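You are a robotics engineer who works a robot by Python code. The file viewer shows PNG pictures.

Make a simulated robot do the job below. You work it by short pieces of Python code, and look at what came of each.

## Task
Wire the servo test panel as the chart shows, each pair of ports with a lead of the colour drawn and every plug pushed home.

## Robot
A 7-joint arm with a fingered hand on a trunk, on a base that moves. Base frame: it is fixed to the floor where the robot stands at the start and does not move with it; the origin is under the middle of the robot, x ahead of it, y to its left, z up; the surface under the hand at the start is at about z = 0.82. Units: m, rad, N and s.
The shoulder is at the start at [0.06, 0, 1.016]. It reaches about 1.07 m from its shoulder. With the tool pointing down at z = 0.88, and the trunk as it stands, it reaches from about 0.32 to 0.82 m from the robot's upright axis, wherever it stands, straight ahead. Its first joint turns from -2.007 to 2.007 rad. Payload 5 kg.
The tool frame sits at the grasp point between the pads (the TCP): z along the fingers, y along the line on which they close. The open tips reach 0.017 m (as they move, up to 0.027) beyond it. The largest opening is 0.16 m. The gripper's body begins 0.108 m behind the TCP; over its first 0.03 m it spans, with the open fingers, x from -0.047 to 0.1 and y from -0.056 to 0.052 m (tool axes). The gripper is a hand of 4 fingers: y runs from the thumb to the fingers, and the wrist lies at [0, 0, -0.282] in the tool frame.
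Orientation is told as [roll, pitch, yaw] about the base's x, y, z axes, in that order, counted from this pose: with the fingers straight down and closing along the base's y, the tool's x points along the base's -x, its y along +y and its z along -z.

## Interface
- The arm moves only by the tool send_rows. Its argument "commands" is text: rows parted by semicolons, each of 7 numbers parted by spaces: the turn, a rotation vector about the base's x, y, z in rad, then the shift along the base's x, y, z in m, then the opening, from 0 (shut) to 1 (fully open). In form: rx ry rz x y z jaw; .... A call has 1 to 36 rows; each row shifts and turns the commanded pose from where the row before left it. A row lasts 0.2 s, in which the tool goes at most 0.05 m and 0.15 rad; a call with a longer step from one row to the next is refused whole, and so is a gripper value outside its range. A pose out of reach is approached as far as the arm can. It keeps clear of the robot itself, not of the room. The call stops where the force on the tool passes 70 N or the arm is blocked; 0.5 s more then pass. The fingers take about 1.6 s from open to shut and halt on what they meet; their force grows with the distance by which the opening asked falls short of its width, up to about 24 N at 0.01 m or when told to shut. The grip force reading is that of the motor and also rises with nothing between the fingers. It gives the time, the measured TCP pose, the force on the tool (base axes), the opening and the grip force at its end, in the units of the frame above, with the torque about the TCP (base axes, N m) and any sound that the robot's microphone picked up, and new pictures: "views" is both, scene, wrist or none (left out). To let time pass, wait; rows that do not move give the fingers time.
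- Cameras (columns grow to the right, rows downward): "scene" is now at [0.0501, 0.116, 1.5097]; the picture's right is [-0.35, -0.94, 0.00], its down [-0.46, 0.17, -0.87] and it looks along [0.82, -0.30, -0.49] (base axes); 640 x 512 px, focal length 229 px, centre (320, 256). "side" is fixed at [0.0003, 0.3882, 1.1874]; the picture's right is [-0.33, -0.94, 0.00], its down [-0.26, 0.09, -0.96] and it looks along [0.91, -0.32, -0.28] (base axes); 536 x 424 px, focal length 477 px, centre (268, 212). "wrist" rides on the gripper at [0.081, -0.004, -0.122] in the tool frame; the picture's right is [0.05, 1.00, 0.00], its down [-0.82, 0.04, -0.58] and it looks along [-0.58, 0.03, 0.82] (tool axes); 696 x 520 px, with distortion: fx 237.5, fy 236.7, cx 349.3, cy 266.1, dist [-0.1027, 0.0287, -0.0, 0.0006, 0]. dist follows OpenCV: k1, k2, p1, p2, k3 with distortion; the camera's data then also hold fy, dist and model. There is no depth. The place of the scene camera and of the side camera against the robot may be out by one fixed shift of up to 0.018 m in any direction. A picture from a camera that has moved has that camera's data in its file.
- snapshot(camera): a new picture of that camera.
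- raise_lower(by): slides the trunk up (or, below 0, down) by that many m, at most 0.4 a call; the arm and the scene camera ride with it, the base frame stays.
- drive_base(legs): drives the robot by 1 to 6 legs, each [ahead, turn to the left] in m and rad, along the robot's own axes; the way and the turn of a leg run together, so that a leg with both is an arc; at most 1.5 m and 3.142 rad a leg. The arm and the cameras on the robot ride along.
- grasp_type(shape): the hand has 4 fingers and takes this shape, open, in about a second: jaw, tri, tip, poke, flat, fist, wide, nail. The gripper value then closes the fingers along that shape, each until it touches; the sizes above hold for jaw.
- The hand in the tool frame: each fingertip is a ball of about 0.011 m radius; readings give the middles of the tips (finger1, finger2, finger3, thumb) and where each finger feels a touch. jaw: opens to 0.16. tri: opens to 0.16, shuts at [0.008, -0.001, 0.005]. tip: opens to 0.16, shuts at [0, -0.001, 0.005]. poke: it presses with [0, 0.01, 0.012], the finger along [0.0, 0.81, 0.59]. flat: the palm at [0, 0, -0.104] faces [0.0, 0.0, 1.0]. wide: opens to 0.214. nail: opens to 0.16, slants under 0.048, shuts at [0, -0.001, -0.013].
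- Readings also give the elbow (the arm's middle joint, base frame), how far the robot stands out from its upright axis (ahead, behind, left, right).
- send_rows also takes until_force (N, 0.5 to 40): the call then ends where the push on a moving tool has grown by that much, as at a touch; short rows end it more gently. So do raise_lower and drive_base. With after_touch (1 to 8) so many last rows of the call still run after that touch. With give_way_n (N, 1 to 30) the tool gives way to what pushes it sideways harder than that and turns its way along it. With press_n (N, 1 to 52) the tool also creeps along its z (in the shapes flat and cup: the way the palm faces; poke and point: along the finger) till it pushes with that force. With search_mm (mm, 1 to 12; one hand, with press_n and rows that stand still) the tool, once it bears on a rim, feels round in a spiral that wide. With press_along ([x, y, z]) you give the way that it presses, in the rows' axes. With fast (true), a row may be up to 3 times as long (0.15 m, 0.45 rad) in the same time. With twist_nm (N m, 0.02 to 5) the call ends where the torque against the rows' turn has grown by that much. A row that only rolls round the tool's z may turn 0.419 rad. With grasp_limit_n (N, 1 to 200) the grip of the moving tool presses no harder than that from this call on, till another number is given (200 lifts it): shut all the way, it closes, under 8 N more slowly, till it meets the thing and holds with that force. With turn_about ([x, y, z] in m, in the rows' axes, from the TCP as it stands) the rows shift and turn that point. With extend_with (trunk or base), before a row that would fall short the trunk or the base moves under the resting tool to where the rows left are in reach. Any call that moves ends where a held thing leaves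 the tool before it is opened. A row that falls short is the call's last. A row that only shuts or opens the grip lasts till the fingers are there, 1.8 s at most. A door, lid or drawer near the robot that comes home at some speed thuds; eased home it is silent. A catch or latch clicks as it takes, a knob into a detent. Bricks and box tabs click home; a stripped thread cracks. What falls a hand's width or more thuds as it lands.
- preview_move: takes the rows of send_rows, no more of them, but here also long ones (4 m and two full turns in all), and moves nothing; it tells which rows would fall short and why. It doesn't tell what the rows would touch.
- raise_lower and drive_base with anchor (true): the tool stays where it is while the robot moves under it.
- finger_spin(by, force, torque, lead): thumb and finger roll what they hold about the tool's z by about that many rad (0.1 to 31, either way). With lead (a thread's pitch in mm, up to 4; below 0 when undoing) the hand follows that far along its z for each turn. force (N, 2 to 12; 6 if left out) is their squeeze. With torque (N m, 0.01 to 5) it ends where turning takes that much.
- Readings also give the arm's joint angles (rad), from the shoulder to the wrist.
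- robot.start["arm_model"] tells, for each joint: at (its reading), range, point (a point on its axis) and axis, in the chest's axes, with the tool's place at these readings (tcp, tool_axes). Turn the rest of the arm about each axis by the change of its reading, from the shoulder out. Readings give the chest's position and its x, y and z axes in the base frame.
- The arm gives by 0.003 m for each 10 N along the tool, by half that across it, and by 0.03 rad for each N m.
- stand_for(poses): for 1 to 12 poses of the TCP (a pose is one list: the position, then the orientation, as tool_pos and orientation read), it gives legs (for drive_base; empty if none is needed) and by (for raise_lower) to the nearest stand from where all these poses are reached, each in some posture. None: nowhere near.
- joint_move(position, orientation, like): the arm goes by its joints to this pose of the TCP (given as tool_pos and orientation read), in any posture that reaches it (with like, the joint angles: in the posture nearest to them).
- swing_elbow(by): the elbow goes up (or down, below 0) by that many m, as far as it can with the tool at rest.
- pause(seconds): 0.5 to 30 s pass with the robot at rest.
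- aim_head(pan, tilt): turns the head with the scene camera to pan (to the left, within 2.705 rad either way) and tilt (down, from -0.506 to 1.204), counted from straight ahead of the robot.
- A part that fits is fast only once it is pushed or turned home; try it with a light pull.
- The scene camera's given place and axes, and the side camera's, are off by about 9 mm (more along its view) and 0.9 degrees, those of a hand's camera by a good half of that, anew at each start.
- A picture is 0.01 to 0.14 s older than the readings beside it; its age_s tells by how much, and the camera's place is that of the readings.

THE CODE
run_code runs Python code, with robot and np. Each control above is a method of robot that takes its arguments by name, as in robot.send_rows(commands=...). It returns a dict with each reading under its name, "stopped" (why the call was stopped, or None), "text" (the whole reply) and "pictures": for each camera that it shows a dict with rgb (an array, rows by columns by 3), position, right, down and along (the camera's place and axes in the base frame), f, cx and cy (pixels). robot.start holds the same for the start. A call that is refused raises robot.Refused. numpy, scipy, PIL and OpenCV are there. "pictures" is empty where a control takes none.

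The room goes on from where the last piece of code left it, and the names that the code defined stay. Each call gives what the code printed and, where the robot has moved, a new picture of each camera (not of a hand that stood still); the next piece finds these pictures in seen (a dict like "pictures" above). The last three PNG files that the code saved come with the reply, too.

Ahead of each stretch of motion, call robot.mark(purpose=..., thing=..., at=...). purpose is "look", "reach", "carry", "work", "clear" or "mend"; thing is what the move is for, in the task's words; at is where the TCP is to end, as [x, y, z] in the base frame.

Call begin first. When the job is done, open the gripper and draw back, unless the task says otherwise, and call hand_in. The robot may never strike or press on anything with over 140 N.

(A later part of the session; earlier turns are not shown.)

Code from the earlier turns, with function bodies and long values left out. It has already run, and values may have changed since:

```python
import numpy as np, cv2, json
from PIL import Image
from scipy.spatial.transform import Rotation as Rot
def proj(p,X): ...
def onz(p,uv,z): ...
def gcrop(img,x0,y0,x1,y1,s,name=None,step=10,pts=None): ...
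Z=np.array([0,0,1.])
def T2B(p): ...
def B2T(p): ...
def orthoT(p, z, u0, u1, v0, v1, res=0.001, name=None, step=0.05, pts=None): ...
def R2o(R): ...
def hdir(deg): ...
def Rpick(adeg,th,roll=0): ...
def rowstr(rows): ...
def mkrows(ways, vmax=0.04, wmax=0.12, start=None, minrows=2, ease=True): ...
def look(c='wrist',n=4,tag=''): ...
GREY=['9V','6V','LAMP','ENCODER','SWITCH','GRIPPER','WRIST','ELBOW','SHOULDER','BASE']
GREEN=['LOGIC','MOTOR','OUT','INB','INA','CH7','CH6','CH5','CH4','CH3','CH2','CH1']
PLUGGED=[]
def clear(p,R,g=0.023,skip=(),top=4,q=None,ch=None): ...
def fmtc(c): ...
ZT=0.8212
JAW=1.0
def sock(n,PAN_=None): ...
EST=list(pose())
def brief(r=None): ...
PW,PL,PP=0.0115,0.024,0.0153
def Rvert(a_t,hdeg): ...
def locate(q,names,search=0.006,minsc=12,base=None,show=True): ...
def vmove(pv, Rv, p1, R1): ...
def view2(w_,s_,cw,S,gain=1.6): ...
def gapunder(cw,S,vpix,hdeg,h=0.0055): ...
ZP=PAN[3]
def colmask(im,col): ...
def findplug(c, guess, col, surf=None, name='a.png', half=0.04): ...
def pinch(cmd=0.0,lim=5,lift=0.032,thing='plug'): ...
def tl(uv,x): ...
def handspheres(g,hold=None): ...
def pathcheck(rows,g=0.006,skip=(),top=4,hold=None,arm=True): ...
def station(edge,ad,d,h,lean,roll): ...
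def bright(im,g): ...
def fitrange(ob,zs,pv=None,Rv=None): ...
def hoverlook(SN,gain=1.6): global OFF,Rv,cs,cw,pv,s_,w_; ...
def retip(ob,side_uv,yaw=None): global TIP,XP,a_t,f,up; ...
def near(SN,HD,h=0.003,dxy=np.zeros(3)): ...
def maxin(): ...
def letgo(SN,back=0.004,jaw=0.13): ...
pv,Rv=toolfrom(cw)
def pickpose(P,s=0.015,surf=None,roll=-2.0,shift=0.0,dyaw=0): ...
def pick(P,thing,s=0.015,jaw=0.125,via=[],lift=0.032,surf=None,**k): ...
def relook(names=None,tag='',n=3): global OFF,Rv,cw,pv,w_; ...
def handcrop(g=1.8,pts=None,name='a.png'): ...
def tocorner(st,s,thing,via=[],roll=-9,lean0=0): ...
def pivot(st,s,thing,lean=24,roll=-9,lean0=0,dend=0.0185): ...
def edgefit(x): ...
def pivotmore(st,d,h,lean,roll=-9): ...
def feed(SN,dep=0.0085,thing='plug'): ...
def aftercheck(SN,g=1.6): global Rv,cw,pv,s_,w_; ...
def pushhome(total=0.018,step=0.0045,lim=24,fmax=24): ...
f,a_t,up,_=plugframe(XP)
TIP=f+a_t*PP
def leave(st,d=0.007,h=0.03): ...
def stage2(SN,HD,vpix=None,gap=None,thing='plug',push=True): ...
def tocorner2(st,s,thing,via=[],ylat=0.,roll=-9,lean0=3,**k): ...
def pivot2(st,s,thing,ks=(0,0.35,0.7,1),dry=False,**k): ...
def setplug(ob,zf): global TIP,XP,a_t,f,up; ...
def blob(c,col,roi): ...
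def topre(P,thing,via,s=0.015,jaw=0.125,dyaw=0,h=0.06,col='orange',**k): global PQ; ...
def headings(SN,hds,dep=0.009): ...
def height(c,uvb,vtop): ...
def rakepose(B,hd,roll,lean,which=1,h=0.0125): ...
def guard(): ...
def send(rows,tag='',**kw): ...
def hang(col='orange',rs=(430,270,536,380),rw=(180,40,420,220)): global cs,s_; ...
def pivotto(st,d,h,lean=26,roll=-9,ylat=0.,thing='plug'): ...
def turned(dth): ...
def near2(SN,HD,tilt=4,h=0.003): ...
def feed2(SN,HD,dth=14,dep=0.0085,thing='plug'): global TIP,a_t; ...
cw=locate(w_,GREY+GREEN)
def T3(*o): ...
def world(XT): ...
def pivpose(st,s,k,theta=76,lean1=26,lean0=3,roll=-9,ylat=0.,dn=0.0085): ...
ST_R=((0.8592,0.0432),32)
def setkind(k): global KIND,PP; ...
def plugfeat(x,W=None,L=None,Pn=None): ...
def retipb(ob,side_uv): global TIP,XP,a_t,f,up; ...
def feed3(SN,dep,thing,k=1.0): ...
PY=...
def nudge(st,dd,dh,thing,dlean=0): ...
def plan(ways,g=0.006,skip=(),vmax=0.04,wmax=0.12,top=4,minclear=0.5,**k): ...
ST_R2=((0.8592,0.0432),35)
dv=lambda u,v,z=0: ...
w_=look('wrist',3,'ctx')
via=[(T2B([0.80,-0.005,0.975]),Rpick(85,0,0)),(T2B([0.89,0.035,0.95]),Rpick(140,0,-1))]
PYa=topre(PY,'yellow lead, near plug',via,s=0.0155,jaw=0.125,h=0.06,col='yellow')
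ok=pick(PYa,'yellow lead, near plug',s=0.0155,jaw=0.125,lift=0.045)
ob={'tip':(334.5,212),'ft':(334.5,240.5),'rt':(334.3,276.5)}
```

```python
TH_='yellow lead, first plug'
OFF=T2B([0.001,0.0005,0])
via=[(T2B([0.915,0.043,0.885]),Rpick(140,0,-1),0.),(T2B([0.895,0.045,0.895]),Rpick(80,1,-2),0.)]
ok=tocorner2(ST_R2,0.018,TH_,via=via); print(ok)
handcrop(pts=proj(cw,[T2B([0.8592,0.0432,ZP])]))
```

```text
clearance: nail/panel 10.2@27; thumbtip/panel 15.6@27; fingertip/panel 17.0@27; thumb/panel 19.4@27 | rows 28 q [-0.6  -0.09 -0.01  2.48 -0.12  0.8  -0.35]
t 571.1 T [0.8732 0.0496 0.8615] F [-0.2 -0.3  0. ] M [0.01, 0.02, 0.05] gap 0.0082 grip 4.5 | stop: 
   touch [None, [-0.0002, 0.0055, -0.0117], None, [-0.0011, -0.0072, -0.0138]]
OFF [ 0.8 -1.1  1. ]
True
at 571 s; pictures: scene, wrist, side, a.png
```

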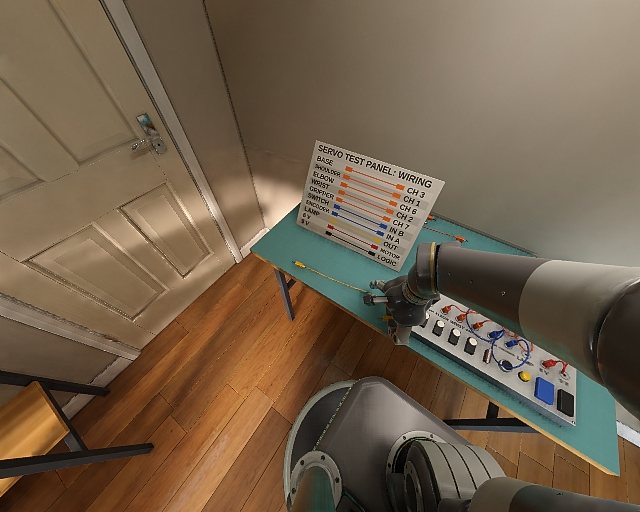

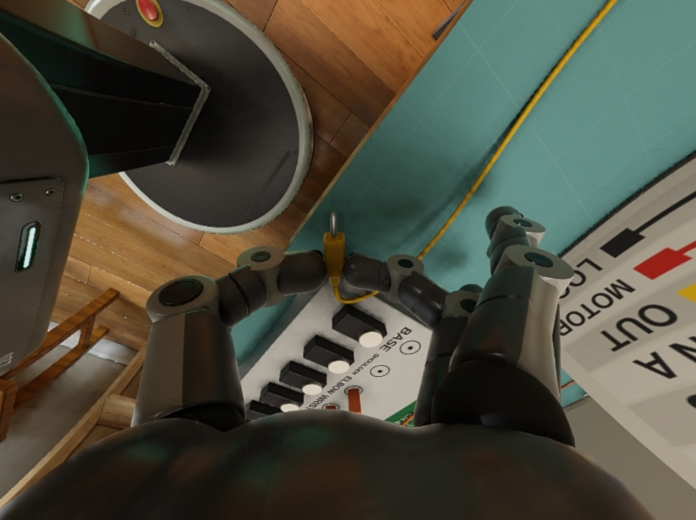

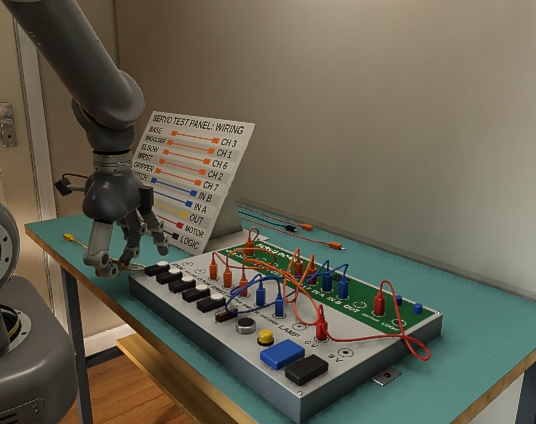

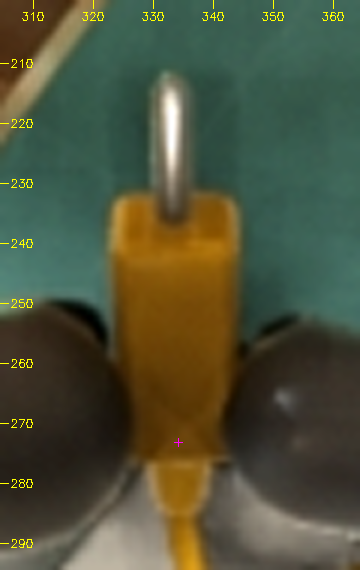

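```python
ok=pivot2(ST_R2,0.018,TH_,theta=85); print(ok)
handcrop(pts=proj(cw,[T2B([0.8592,0.0432,ZP])]))
```

```text
clearance: spare/table 5.8@9; nail/panel 6.0@2; fingertip/panel 7.1@9 | rows 10 q [-0.42  0.06 -0.19  2.52  0.5   0.89 -1.3 ]
t 573.4 T [0.8761 0.0504 0.8382] F [1.4 0.5 1. ] M [-0.02, 0.04, 0.02] gap 0.006 grip 5.1 | stop: 
   touch [None, [0.0005, 0.0054, -0.0086], None, [0.0014, -0.0073, -0.0086]]
no rings
OFF [-1.1 -0.9 -0.1]
visual - wanted [ 2.2 -0.1  0.1]
True
at 573 s; pictures: scene, wrist, side, a.png
```

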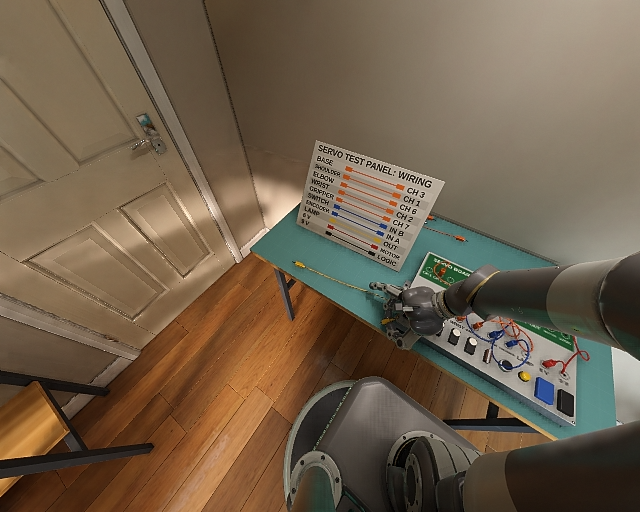

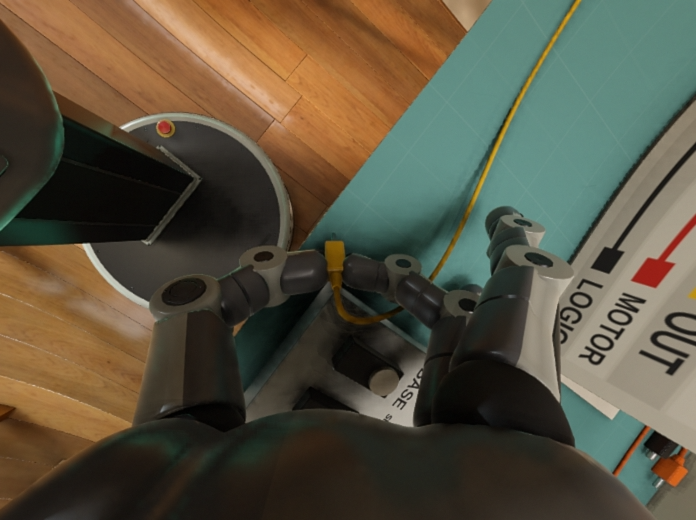

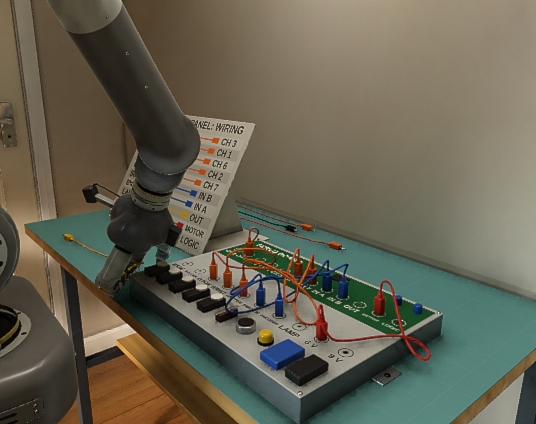

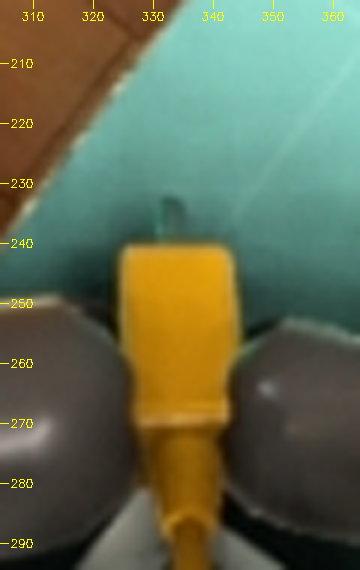

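```python
ob={'tip':(333.4,232.3),'ft':(334.0,240.4),'rt':(334.8,268.4)}
fitrange(ob,[0.002,0.004,0.006,0.008,0.010,0.012],pv,Rv)
s_=look('side',4,'ypiv'); cs=locate(s_,GREY+GREEN,minsc=9,show=False)
u0,v0=proj(cs,pv)[0].astype(int); gcrop(bright(s_['rgb'],1.8),u0-30,v0-30,u0+30,v0+20,14,'a.png',5,proj(cs,[pv,T2B([0.8592,0.0432,ZP])]));
```

```text
zf 2 theta 80.6 yaw -4.3 s 15.8 up -3.7 res 0.34 tip over table 5.3
zf 4 theta 79.9 yaw -4.3 s 17.6 up -2.1 res 0.39 tip over table 3.1
zf 6 theta 79.3 yaw -4.3 s 19.4 up -0.4 res 0.44 tip over table 1.0
zf 8 theta 78.6 yaw -4.4 s 21.1 up 1.3 res 0.49 tip over table -1.2
zf 10 theta 77.9 yaw -4.4 s 22.9 up 3.0 res 0.54 tip over table -3.3
zf 12 theta 77.3 yaw -4.4 s 24.5 up 4.8 res 0.59 tip over table -5.5
at 573 s; pictures: a.png
```

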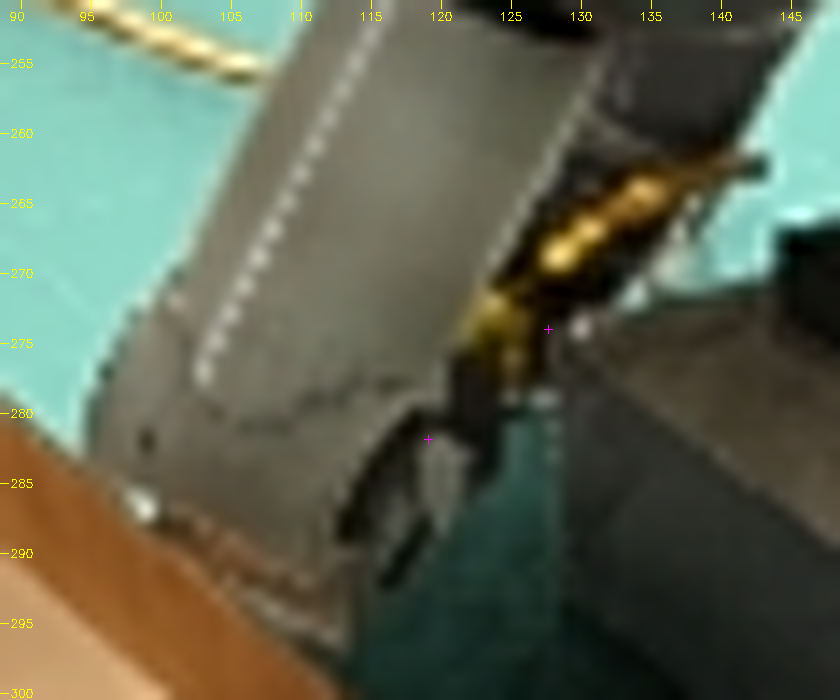

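```python
setplug(ob,0.0055)
headings('OUT',[-15,-5,0,5,15]); headings('LAMP',[-60,-48,-30,0,30,45,60])
from scipy.spatial.transform import Slerp
def smooth(rows,n=6):
    # box filter of one swing period on the shifts; turns follow the same filtered clock
    A=np.array(rows); k=np.ones(n)/n; d=np.stack([np.convolve(A[:,i],k) for i in (3,4,5)],1)
    Rs=[Rot.identity()]
    for w_ in A: Rs.append(Rot.from_rotvec(w_[:3])*Rs[-1])
    t=np.r_[0,np.cumsum(np.convolve(np.ones(len(A)),k))].clip(0,len(A)); Q=Slerp(np.arange(len(A)+1),Rot.concatenate(Rs))(t)
    return [list((Q[i+1]*Q[i].inv()).as_rotvec())+list(d[i])+[float(A[min(i,len(A)-1),6])] for i in range(len(d))]
ways=leave(ST_R2)+[(T2B([0.915,0.045,0.95]),Rpick(32,6,-4),0.),(T2B([0.935,0.03,1.06]),Rpick(24,2,-4),0.),(T2B([0.935,0.015,1.19]),Rpick(15,0,-6),0.),(T2B([0.925,0.01,1.30]),Rpick(10,0,-8),0.)]
rows=plan(ways,vmax=0.03,wmax=0.09)
```

```text
TIP [ 7.1 -3.5 20.5] axis [ 0.18 -0.08  0.98]
-15 nail/panel 11.2; thumbtip/panel 13.3; thumb/panel 13.8; thumbtip/plug INB 14.1 || open nail/panel 10.8; thumbtip/panel 13.0 || home thumbtip/plug INB 13.1; spare/panel 13.9
-5 nail/panel 11.2; thumbtip/panel 13.3; thumb/panel 13.8; fingertip/panel 15.3 || open nail/panel 10.8; thumbtip/panel 13.0 || home thumbtip/plug INB 15.5; nail/plug INB 17.5
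0 nail/panel 11.2; thumbtip/panel 13.3; thumb/panel 13.8; fingertip/panel 15.3 || open nail/panel 10.8; thumbtip/panel 13.0 || home thumbtip/plug INB 16.7; fingertip/plug INB 17.6
5 nail/panel 11.2; thumbtip/panel 13.3; thumb/panel 13.8; fingertip/panel 15.3 || open nail/panel 10.8; thumbtip/panel 13.0 || home fingertip/plug INB 16.4; thumbtip/plug MOTOR 17.2
15 spare/panel 9.2; nail/panel 11.2; thumbtip/panel 13.3; thumb/panel 13.8 || open nail/panel 10.8; thumbtip/panel 13.0 || home spare/panel 13.9; fingertip/plug INB 14.1
-60 thumb/plug ENCODER -0.8; spare/panel 0.9; finger/plug 6V 1.4; thumb/parts 8.1 || open thumb/plug ENCODER -0.3; finger/plug 6V 1.2 || home thumb/plug ENCODER 0.1; finger/plug 6V 1.9
-48 spare/panel 0.9; thumb/parts 3.2; thumb/plug ENCODER 6.5; finger/plug 6V 8.1 || open spare/plug MOTOR 1.1; thumb/parts 1.2 || home thumb/plug ENCODER 6.9; spare/plug MOTOR 7.3
-30 thumb/parts -0.2; spare/panel 0.9; spare/plug MOTOR 7.1; nail/panel 11.2 || open spare/plug MOTOR -4.6; thumb/parts -0.8 || home spare/plug MOTOR 8.4; spare/panel 8.5
0 spare/plug INB -2.2; thumb/parts -0.4; spare/panel 0.9; spare/plug MOTOR 2.1 || open spare/plug INB -7.9; thumb/parts -1.2 || home spare/plug INB -0.9; spare/plug MOTOR 3.4
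30 spare/plug INB -6.4; thumb/parts -0.2; spare/panel 0.9; nail/panel 11.2 || open thumb/parts -0.8; spare/plug INB -0.5 || home spare/plug INB -5.4; spare/panel 8.5
45 spare/panel 0.9; thumb/parts 2.3; spare/plug INA 3.6; thumb/plug 6V 7.6 || open spare/plug INA -3.0; thumb/parts 0.5 || home spare/plug INA 4.4; spare/panel 8.5
60 spare/plug SWITCH -5.6; thumb/plug 6V -1.3; finger/plug ENCODER -1.2; spare/panel 0.9 || open thumb/plug 6V -0.9; finger/plug ENCODER -0.5 || home thumb/plug 6V 0.2; spare/plug SWITCH 1.4
clearance: thumbtip/panel 12.3@0; fingertip/panel 13.3@0; spare/table 13.5@0; finger/panel 15.5@0 | rows 20 q [-0.52 -0.13  0.2   1.35 -0.86  2.26 -0.34]
at 573 s; pictures: scene, wrist, side
```

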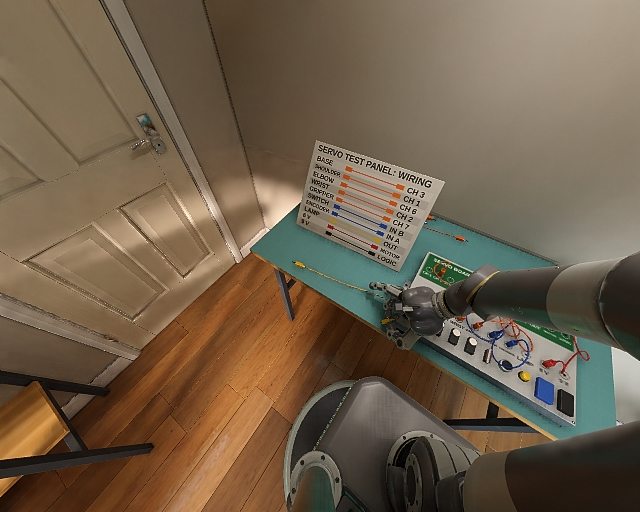

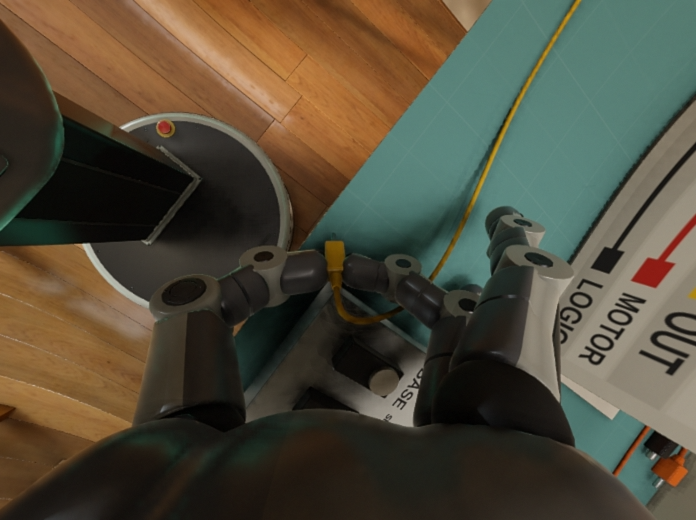

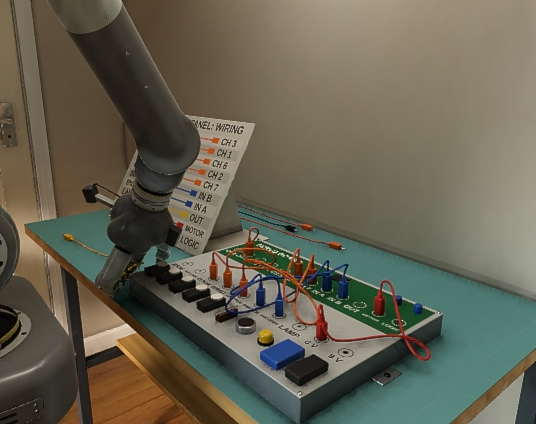

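```python
def retime(ways,speed,wmax=0.1):
    # speed(bench position) -> m a row
    fine=np.array(mkrows(ways,0.002,wmax*0.05,start=tuple(EST),ease=False)); Pp=EST[0]+np.vstack([np.zeros(3),np.cumsum(fine[:,3:6],0)])
    Rs=[Rot.identity()]
    for w_ in fine: Rs.append(Rot.from_rotvec(w_[:3])*Rs[-1])
    dt=np.array([max(np.linalg.norm(w_[3:6])/speed(B2T(p_)),np.linalg.norm(w_[:3])/wmax) for w_,p_ in zip(fine,Pp)]); t=np.r_[0,np.cumsum(dt)]
    n=int(np.ceil(t[-1]))+2; wt=np.ones(n); wt[[0,-1]]=.35; wt[[1,-2]]=.75; ts=np.r_[0,np.cumsum(wt)]/wt.sum()*t[-1]; ts[-1]=t[-1]
    Q=Slerp(t,Rot.concatenate(Rs))(ts); X=np.stack([np.interp(ts,t,Pp[:,i]) for i in range(3)],1); J=np.interp(ts,t,np.r_[JAW,fine[:,6]])
    return [list((Q[i+1]*Q[i].inv()).as_rotvec())+list(X[i+1]-X[i])+[float(J[i+1])] for i in range(n)]
def okrows(rows,g=0.006,skip=(),top=4,mn=0.5):
    m=pathcheck(rows,g,skip,top); t=robot.preview_move(commands=rowstr(rows[:36]))['text']
    if not t.startswith('every row'): print('REACH:',t.split('\n')[0]); return False
    return m>mn and len(rows)<=36
ways=leave(ST_R2)+[(T2B([0.925,0.045,0.95]),Rpick(32,6,-4),0.),(T2B([0.97,0.035,1.06]),Rpick(24,2,-4),0.),(T2B([0.985,0.025,1.19]),Rpick(15,0,-6),0.),(T2B([0.95,0.015,1.30]),Rpick(10,0,-8),0.)]
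rows=retime(ways,lambda p:np.interp(p[2],[0.85,0.9,1.04,1.12,1.21,1.25],[0.012,0.035,0.035,0.013,0.013,0.025]))
if okrows(rows):
    robot.mark(purpose='carry',thing=TH_,at=list(ways[-1][0])); send(rows); brief()
```

```text
clearance: spare/table 8.8@0; thumbtip/panel 9.3@0; fingertip/panel 9.9@0; finger/panel 11.7@0 | rows 26 q [-0.55 -0.1   0.23  1.31 -0.87  2.27 -0.28]
t 579.1 T [0.9498 0.0154 1.299 ] F [0.4 1.  0.3] M [0.0, 0.02, -0.03] gap 0.0058 grip 4.9 | stop: 
   touch [None, [0.0009, 0.0048, -0.0091], None, [-0.0008, -0.0071, -0.0091]]
at 579 s; pictures: scene, wrist, side
```

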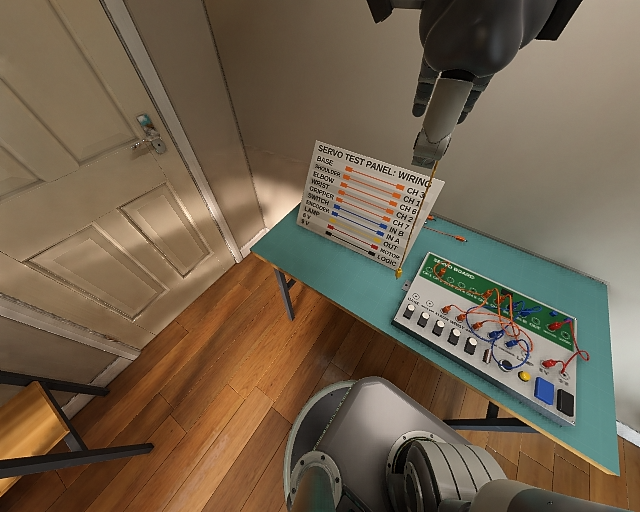

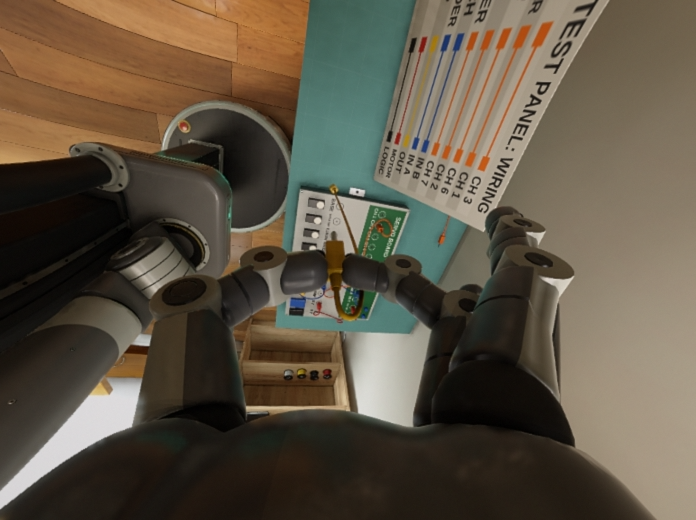

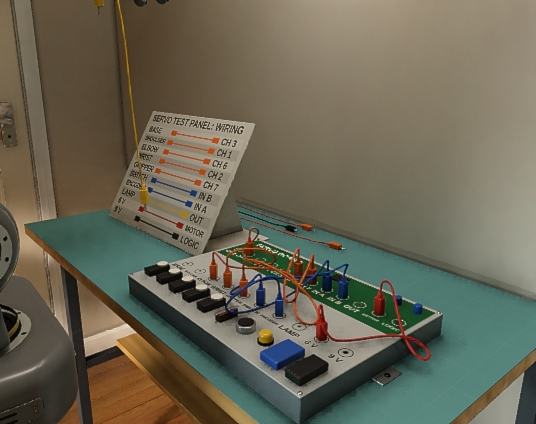

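```python
ways=[(T2B([0.78,-0.07,1.325]),Rpick(5,-4,-12),0.),(T2B([0.58,-0.18,1.32]),Rpick(0,-8,-18),0.),(T2B([0.44,-0.275,1.265]),Rpick(0,-14,-26),0.),(T2B([0.395,-0.33,1.195]),Rpick(0,-12,-22),0.)]
rows=smooth(mkrows(ways,0.028,0.1,start=tuple(EST),ease=False))
if okrows(rows):
    robot.mark(purpose='carry',thing=TH_,at=list(ways[-1][0])); send(rows); brief()
```

```text
clearance: spare/wall 33.1@29; finger/wall 89.6@29 | rows 30 q [ 0.15  0.49 -0.4   0.92 -0.27  1.57 -0.95]
t 588.1 T [ 0.3931 -0.3298  1.194 ] F [-0.5  0.9 -0.1] M [0.0, 0.0, 0.03] gap 0.0057 grip 5.2 | stop: 
   touch [None, [0.0004, 0.0047, -0.0109], None, [-0.0012, -0.0069, -0.0113]]
at 588 s; pictures: scene, wrist, side
```

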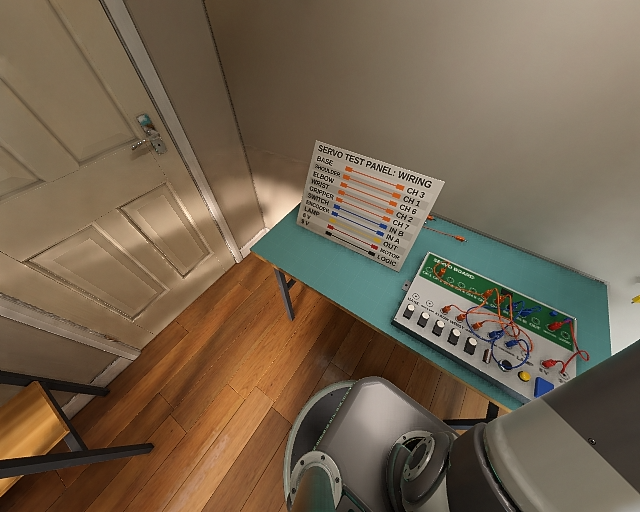

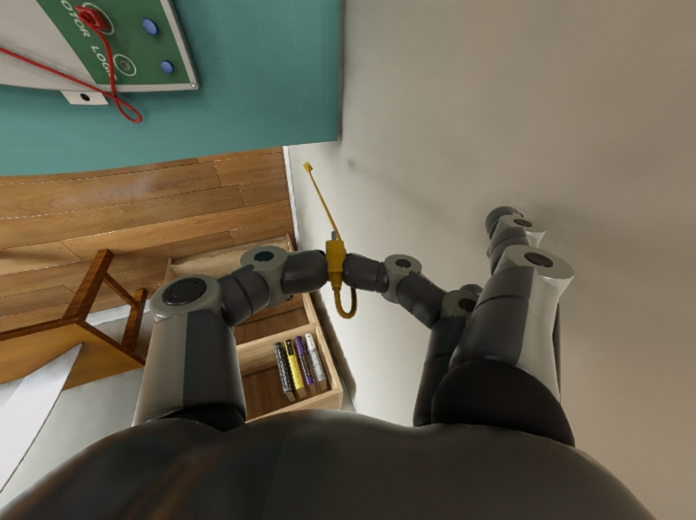

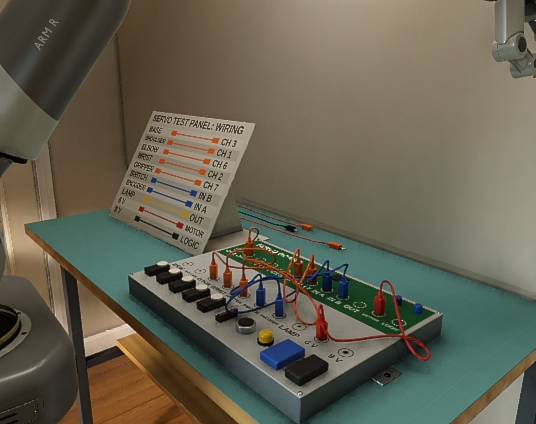

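```python
tr=[]
for i in range(14):
    r_=robot.snapshot(camera='wrist'); p_=r_['pictures']['wrist']; b=blob(p_,'yellow',(200,40,420,205)); tr.append((r_.get('time_s'),b))
for t_ in tr: print(t_)
```

```text
(None, [array([281.7, 135.9]), array([244.2, 179. ])])
(None, [array([280.8, 135.2]), array([244.2, 179.1])])
(None, [array([280.6, 134.7]), array([244.2, 179. ])])
(None, [array([280.1, 134.2]), array([244.2, 179. ])])
(None, [array([279.8, 133.8]), array([244.1, 179.1])])
(None, [array([279.8, 133.8]), array([244.2, 179.1])])
(None, [array([279.8, 133.8]), array([244.1, 179.1])])
(None, [array([279.8, 133.8]), array([244.2, 179.1])])
(None, [array([279.8, 133.8]), array([244.2, 179.1])])
(None, [array([279.8, 133.8]), array([244.2, 179.1])])
(None, [array([279.8, 133.8]), array([244.2, 179.1])])
(None, [array([279.8, 133.8]), array([244.2, 179.1])])
(None, [array([279.8, 133.8]), array([244.2, 179.1])])
(None, [array([279.9, 133.8]), array([244.2, 179.1])])
at 592 s; pictures: none, as the robot has not moved
```

```python
try:
    X=hang('yellow'); print(X)
except Exception as e: print('err',e)
Image.fromarray(np.hstack([cv2.resize(bright(w_['rgb'],1.3),None,fx=1.2,fy=1.2),np.vstack([s_['rgb'],np.zeros((200,536,3),np.uint8)])])).save('b.png')
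handcrop();
```

```text
OFF [-1.2  0.5  0.3]
[(np.float64(0.9), array([ 0.375, -0.347,  0.868]), array([522.5, 300.8]), array([279.8, 133.8])), (np.float64(17.299999999999997), array([ 0.354, -0.355,  0.762]), array([520.6, 369.1]), array([279.8, 133.8]))]
[ 0.375 -0.347  0.868]
at 592 s; pictures: b.png, a.png
```

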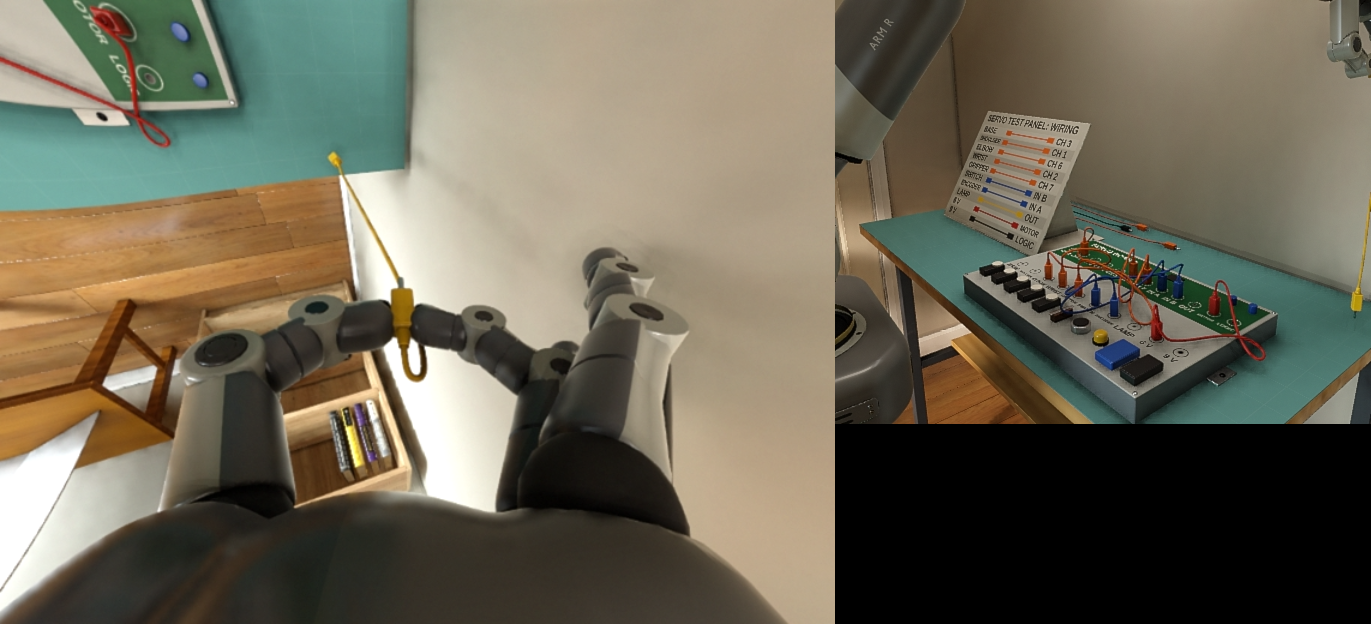

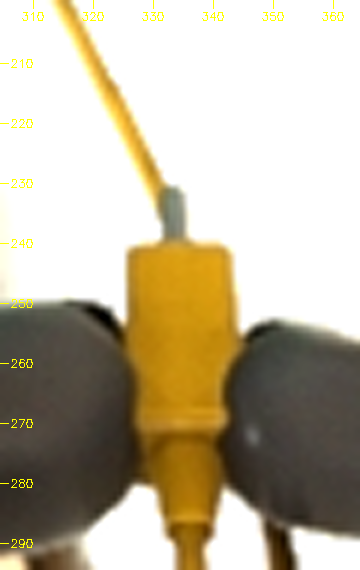

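```python
ob={'tip':(333.4,230.4),'ft':(334.2,240.3),'rt':(334.7,269.3)}
fitrange(ob,[0.002,0.004,0.006]); setplug(ob,0.005)
SN='OUT'; HD=0; S=sock(SN); Ri=Rvert(a_t,HD); OFF=T2B([0.0005,0.0005,0.0003]); ph=S+Z*0.03-Ri@TIP+OFF
ways=[(T2B([0.404,-0.327,1.172]),Rpick(0,-12,-20),0.),(T2B([0.413,-0.295,1.13]),Rpick(0,-9,-15),0.),(T2B([0.435,-0.245,1.09]),Rpick(0,-5,-9),0.),(T2B([0.495,-0.205,1.02]),Ri,0.),(ph+Z*0.05+dv(-0.006,-0.006),Ri,0.),(ph,Ri,0.)]
rows=retime(ways,lambda p:np.interp(p[2],[0.92,1.0,1.1,1.2],[0.015,0.025,0.02,0.012]))
if okrows(rows):
    robot.mark(purpose='carry',thing=TH_+' to OUT',at=list(ph)); send(rows); brief(); hoverlook(SN)
```

```text
zf 2 theta 77.6 yaw -4.2 s 16.1 up -3.4 res 0.01
zf 4 theta 76.9 yaw -4.2 s 17.8 up -1.7 res 0.07
zf 6 theta 76.1 yaw -4.2 s 19.5 up 0.1 res 0.13
TIP [ 8.7 -3.5 19.8] axis [ 0.23 -0.07  0.97]
clearance: nail/plug MOTOR 24.4@21; nail/plug INB 26.1@21; thumbtip/plug INB 28.5@21; fingertip/plug INB 28.9@21 | rows 22 q [-0.18  0.27 -0.38  1.95 -0.4   0.95 -0.4 ]
t 597.2 T [ 0.5336 -0.1714  0.9062] F [ 0.4 -1.   0.2] M [-0.01, 0.0, 0.0] gap 0.0057 grip 5.0 | stop: 
   touch [None, [-0.0002, 0.0052, -0.0109], None, [-0.0001, -0.0073, -0.011]]
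located wrist ['9V', '6V', 'LAMP', 'MOTOR', 'OUT', 'INB', 'INA', 'CH7'] shift [-0.3 -0.9 -0.9] rot [-0.9 -0.9 -0. ] rms 0.13
tip rel socket [ 4.2  0.6 29.5] tilt [-0.1  0.3]
at 597 s; pictures: scene, wrist, side, a.png
```

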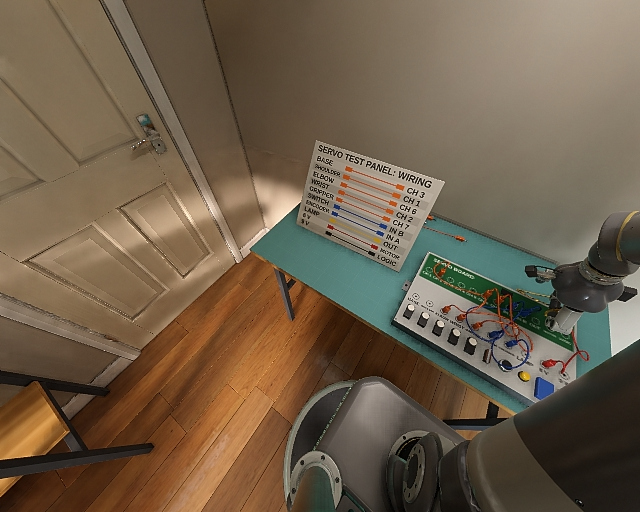

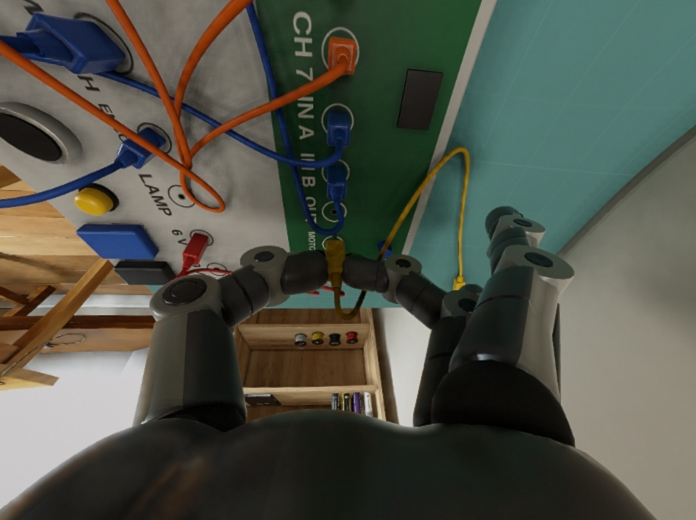

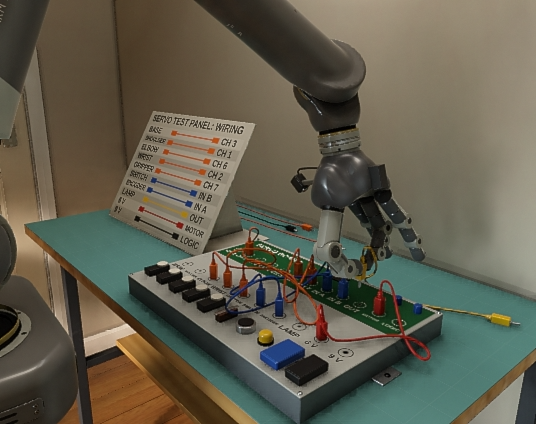

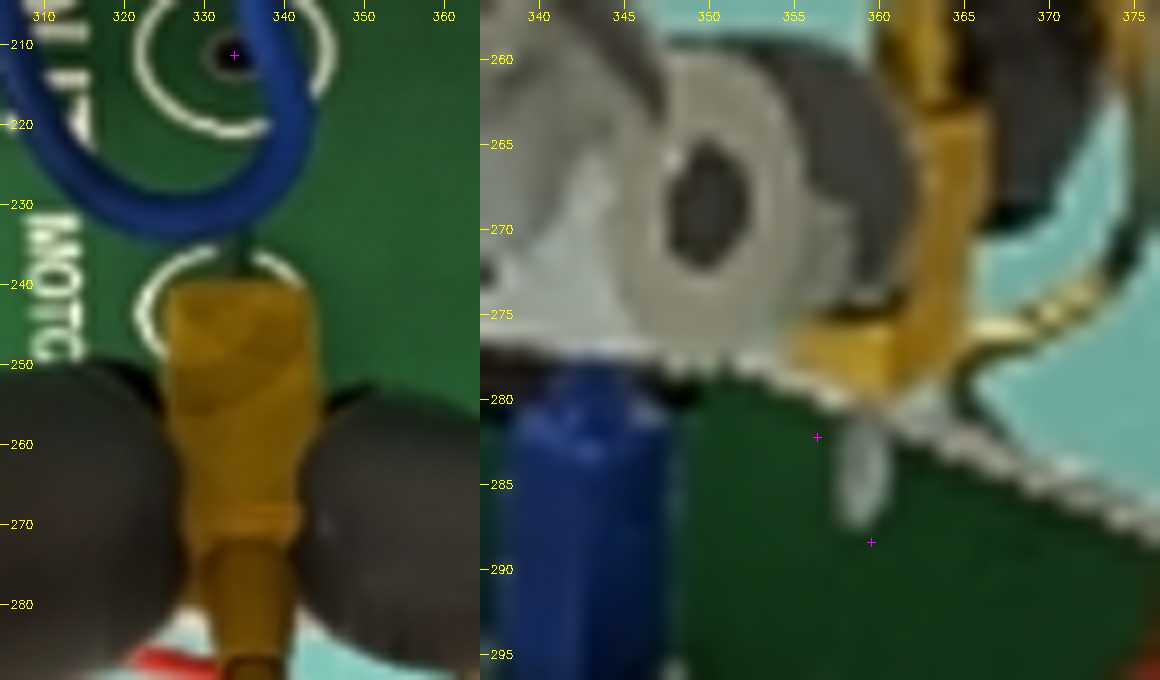

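```python
print(B2T(OFF)*1e3)
retip(ob,(358.8,287.6)); print(a_t, TIP)
near(SN,HD,h=0.003); hoverlook(SN)
```

```text
[-2.2598  0.9159  0.0485]
tip in tool [ 7.8 -3.7 23.2] [array([0.1, 0.1]), array([-0.1,  0. ])]
front [ 3.3 -2.5  8.5] theta 75.2 yaw -4.3 tip [ 7.2 -3.6 23.2] pinch s 21.6 up 2.3 sd [0.2 0.1 0.1 0.7 0.4] res [ 0.5 -0.4 -0.7  0.7  0.2 -0.3 -0.  -0.9]
[ 0.2543 -0.0744  0.9643] [ 0.0078 -0.0037  0.0232]
t 598.7 T [ 0.5328 -0.1752  0.8838] F [-0.  -0.1  0.3] M [0.02, 0.0, 0.01] gap 0.0057 grip 4.9 | stop: 
   touch [None, [0.0003, 0.0051, -0.0109], None, [0.0003, -0.0073, -0.0106]]
located wrist ['6V', 'LAMP', 'OUT', 'INA', 'CH7'] shift [ 1.4 -0.4  0.1] rot [ 0.1  0.2 -0.9] rms 0.12
tip rel socket [-1.2 -1.   3.1] tilt [ 0.2 -0.2]
at 599 s; pictures: scene, wrist, side, a.png
```

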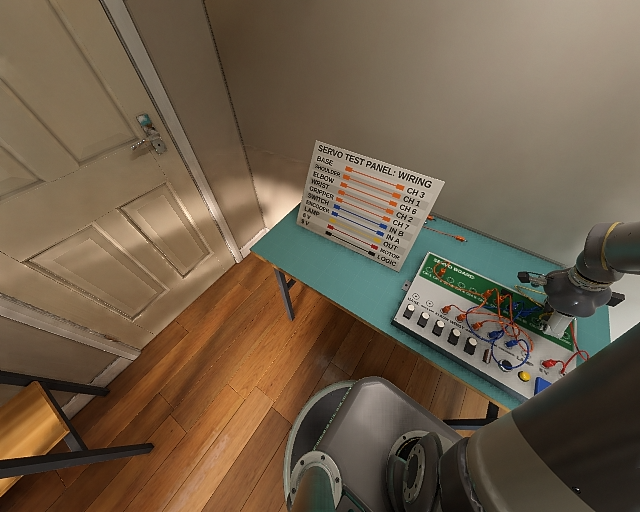

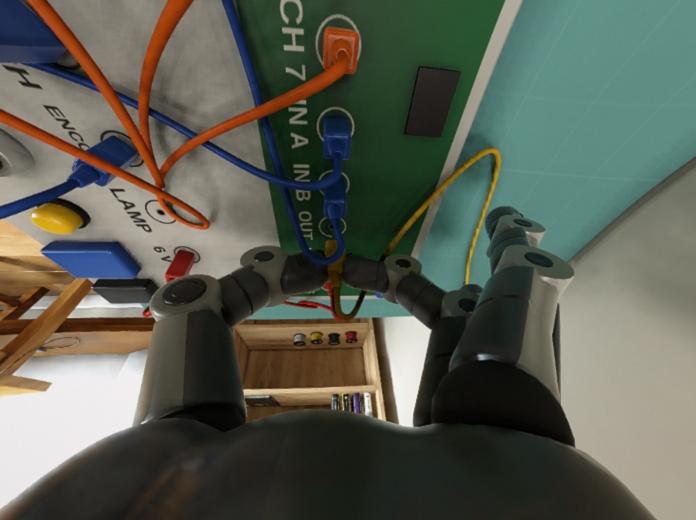

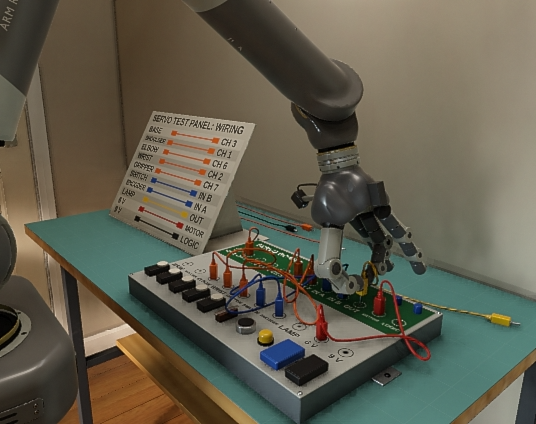

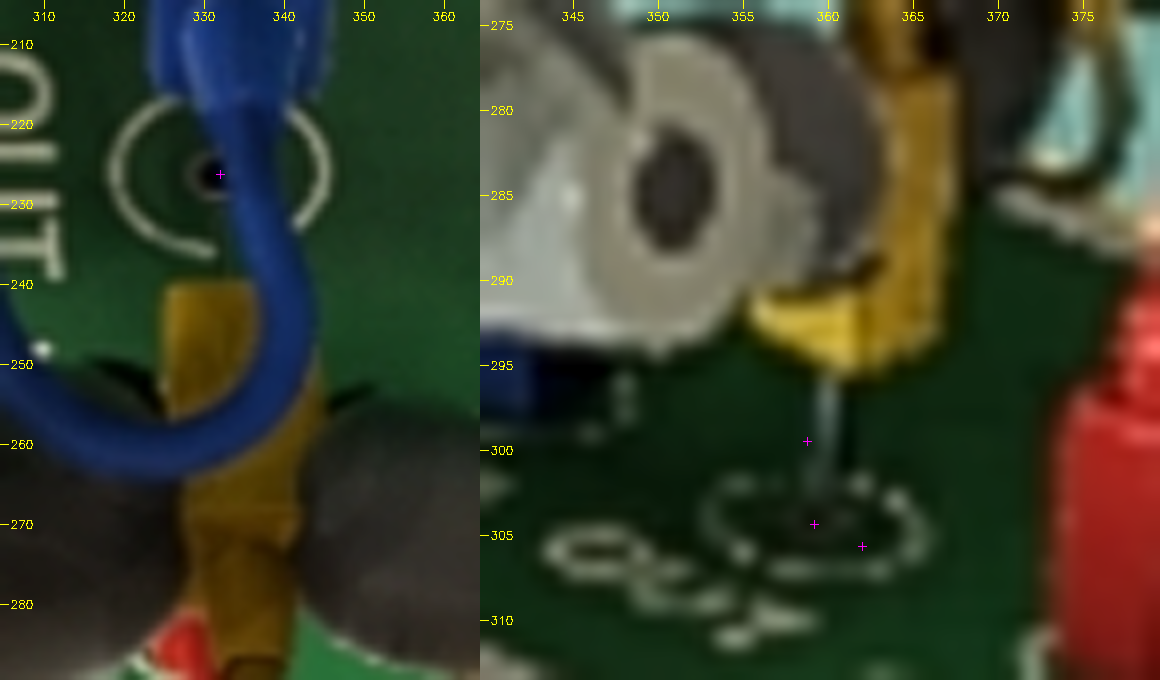

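```python
ok=feed(SN,0.0085,TH_); print(ok)
if ok:
    print(fmtc(clear(EST[0]-Z*0.012,EST[1],0.006,top=4)))
    heard=pushhome(0.016,lim=22); print('snap',heard); aftercheck(SN)
```

```text
t 600.2 T [ 0.5341 -0.1734  0.8779] F [ 0.4 -1.5  1.5] M [-0.01, -0.02, -0.01] gap 0.0037 grip 8.1 | stop: 
   touch [None, [0.002, 0.0051, -0.0062], None, [-0.0005, -0.0063, -0.0089]]
t 601.1 T [ 0.5336 -0.1719  0.8726] F [-1.1 -1.4  1.8] M [-0.03, -0.04, 0.0] gap 0.0042 grip 8.3 | stop: 
   touch [None, [0.0014, 0.0051, -0.0057], None, [0.0003, -0.0073, -0.0089]]
True
nail/panel 2.2; thumbtip/panel 4.6; thumb/panel 5.0; fingertip/panel 6.7
  F [2.  0.9 5.5] z 0.8712  
  F [ 0.  -2.1  6.6] z 0.8672  
** tool is 5.9 mm from its aim
  F [-1.1  1.6 13.2] z 0.8653 snap 
snap True
tip rel socket [ -0.2   0.1 -15. ]
at 604 s; pictures: scene, wrist, side, a.png
```

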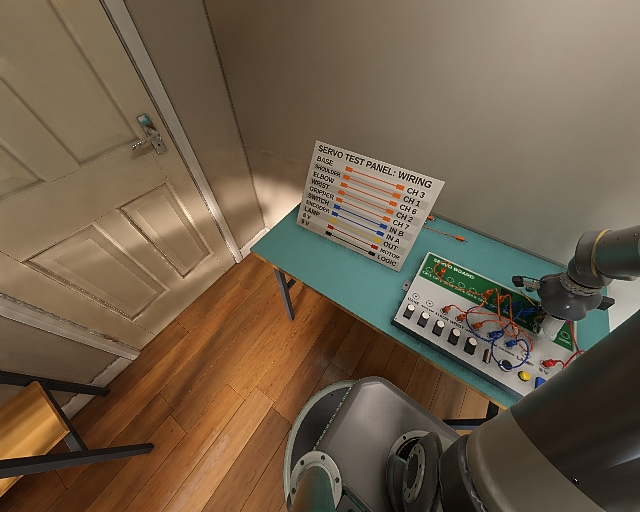

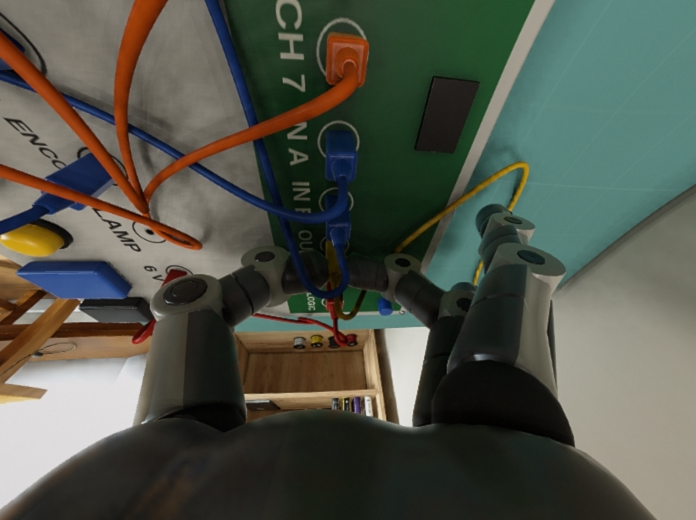

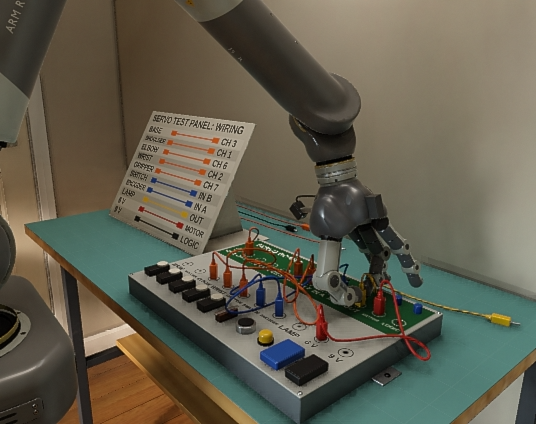

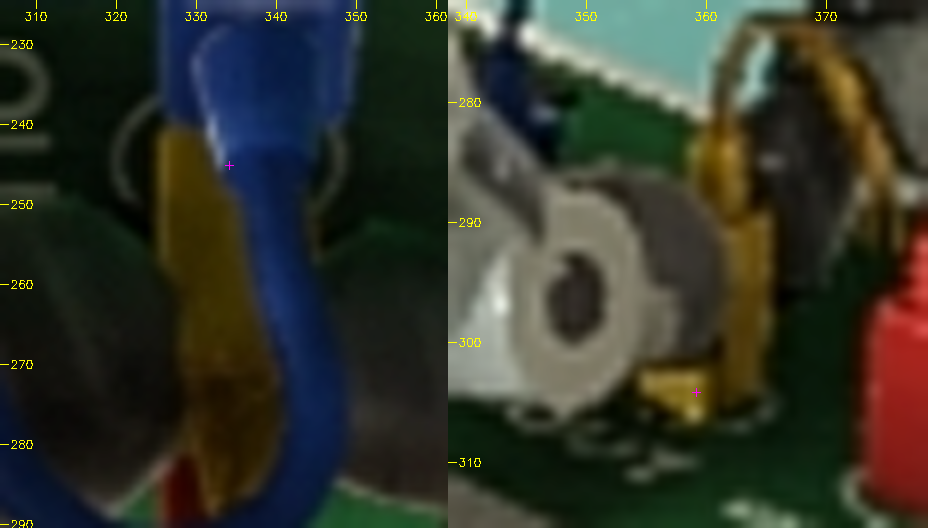

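```python
print('gap',gapunder(cw,S,240.6,HD)); PLUGGED.append('OUT')
cs=locate(s_,GREY+GREEN,minsc=9,show=False)
g0=B2T(onz(cs,(501,319),ZT+.006)); print(g0, B2T(onz(cs,(519,323.5),ZT+.006)))
P2=findplug(cs,np.array([g0[0],g0[1],215.]),'yellow')
orthoT(cs,ZT+.005,0.30,0.70,-0.47,-0.1,0.0005,'b.png');
```

```text
gap 1.5552964459525689
[[ 0.4016 -0.3476  0.8272]] [[ 0.3779 -0.3547  0.8272]]
Traceback (most recent call last):
  File "code224", line 5, in <module>
    P2=findplug(cs,np.array([g0[0],g0[1],215.]),'yellow')
                                   ~~^^^
IndexError: index 1 is out of bounds for axis 0 with size 1
at 604 s; pictures: none, as the robot has not moved
```

```python
def seatview(SN,hd,cams,gaps=(0,),name='a.png',gains=(2.2,1.8)):
    S=sock(SN); a=hdir(hd); b=hdir(hd+90); out=[]
    for c_,g_ in zip(cams,gains):
        pts=[S+a*i*0.0055+b*j*0.0055+Z*(h+gp) for gp in gaps for h in (0,PL) for i in (1,-1) for j in (1,-1)]
        q=proj(c_,np.array(pts)); x0,y0=(q.min(0)-8).astype(int); x1,y1=(q.max(0)+8).astype(int); k=int(700/(y1-y0))
        im=gcrop(bright(c_['rgb'],g_),x0,y0,x1,y1,k,None,5,q); out.append(np.pad(im,((0,720-im.shape[0]),(0,0),(0,0))))
    Image.fromarray(np.hstack(out)).save(name)
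seatview('OUT',0,[cw,cs])
g0=B2T(onz(cs,(501,319),ZT+.006))[0]
P2=findplug(cs,np.array([g0[0],g0[1],200.]),'yellow',name='c.png')
orthoT(cs,ZT+.005,0.30,0.70,-0.47,-0.1,0.0005,'b.png');
```

```text
yellow plug at [ 0.4015 -0.3462] dir 204.1 fit 0.98
at 604 s; pictures: a.png, c.png, b.png
```

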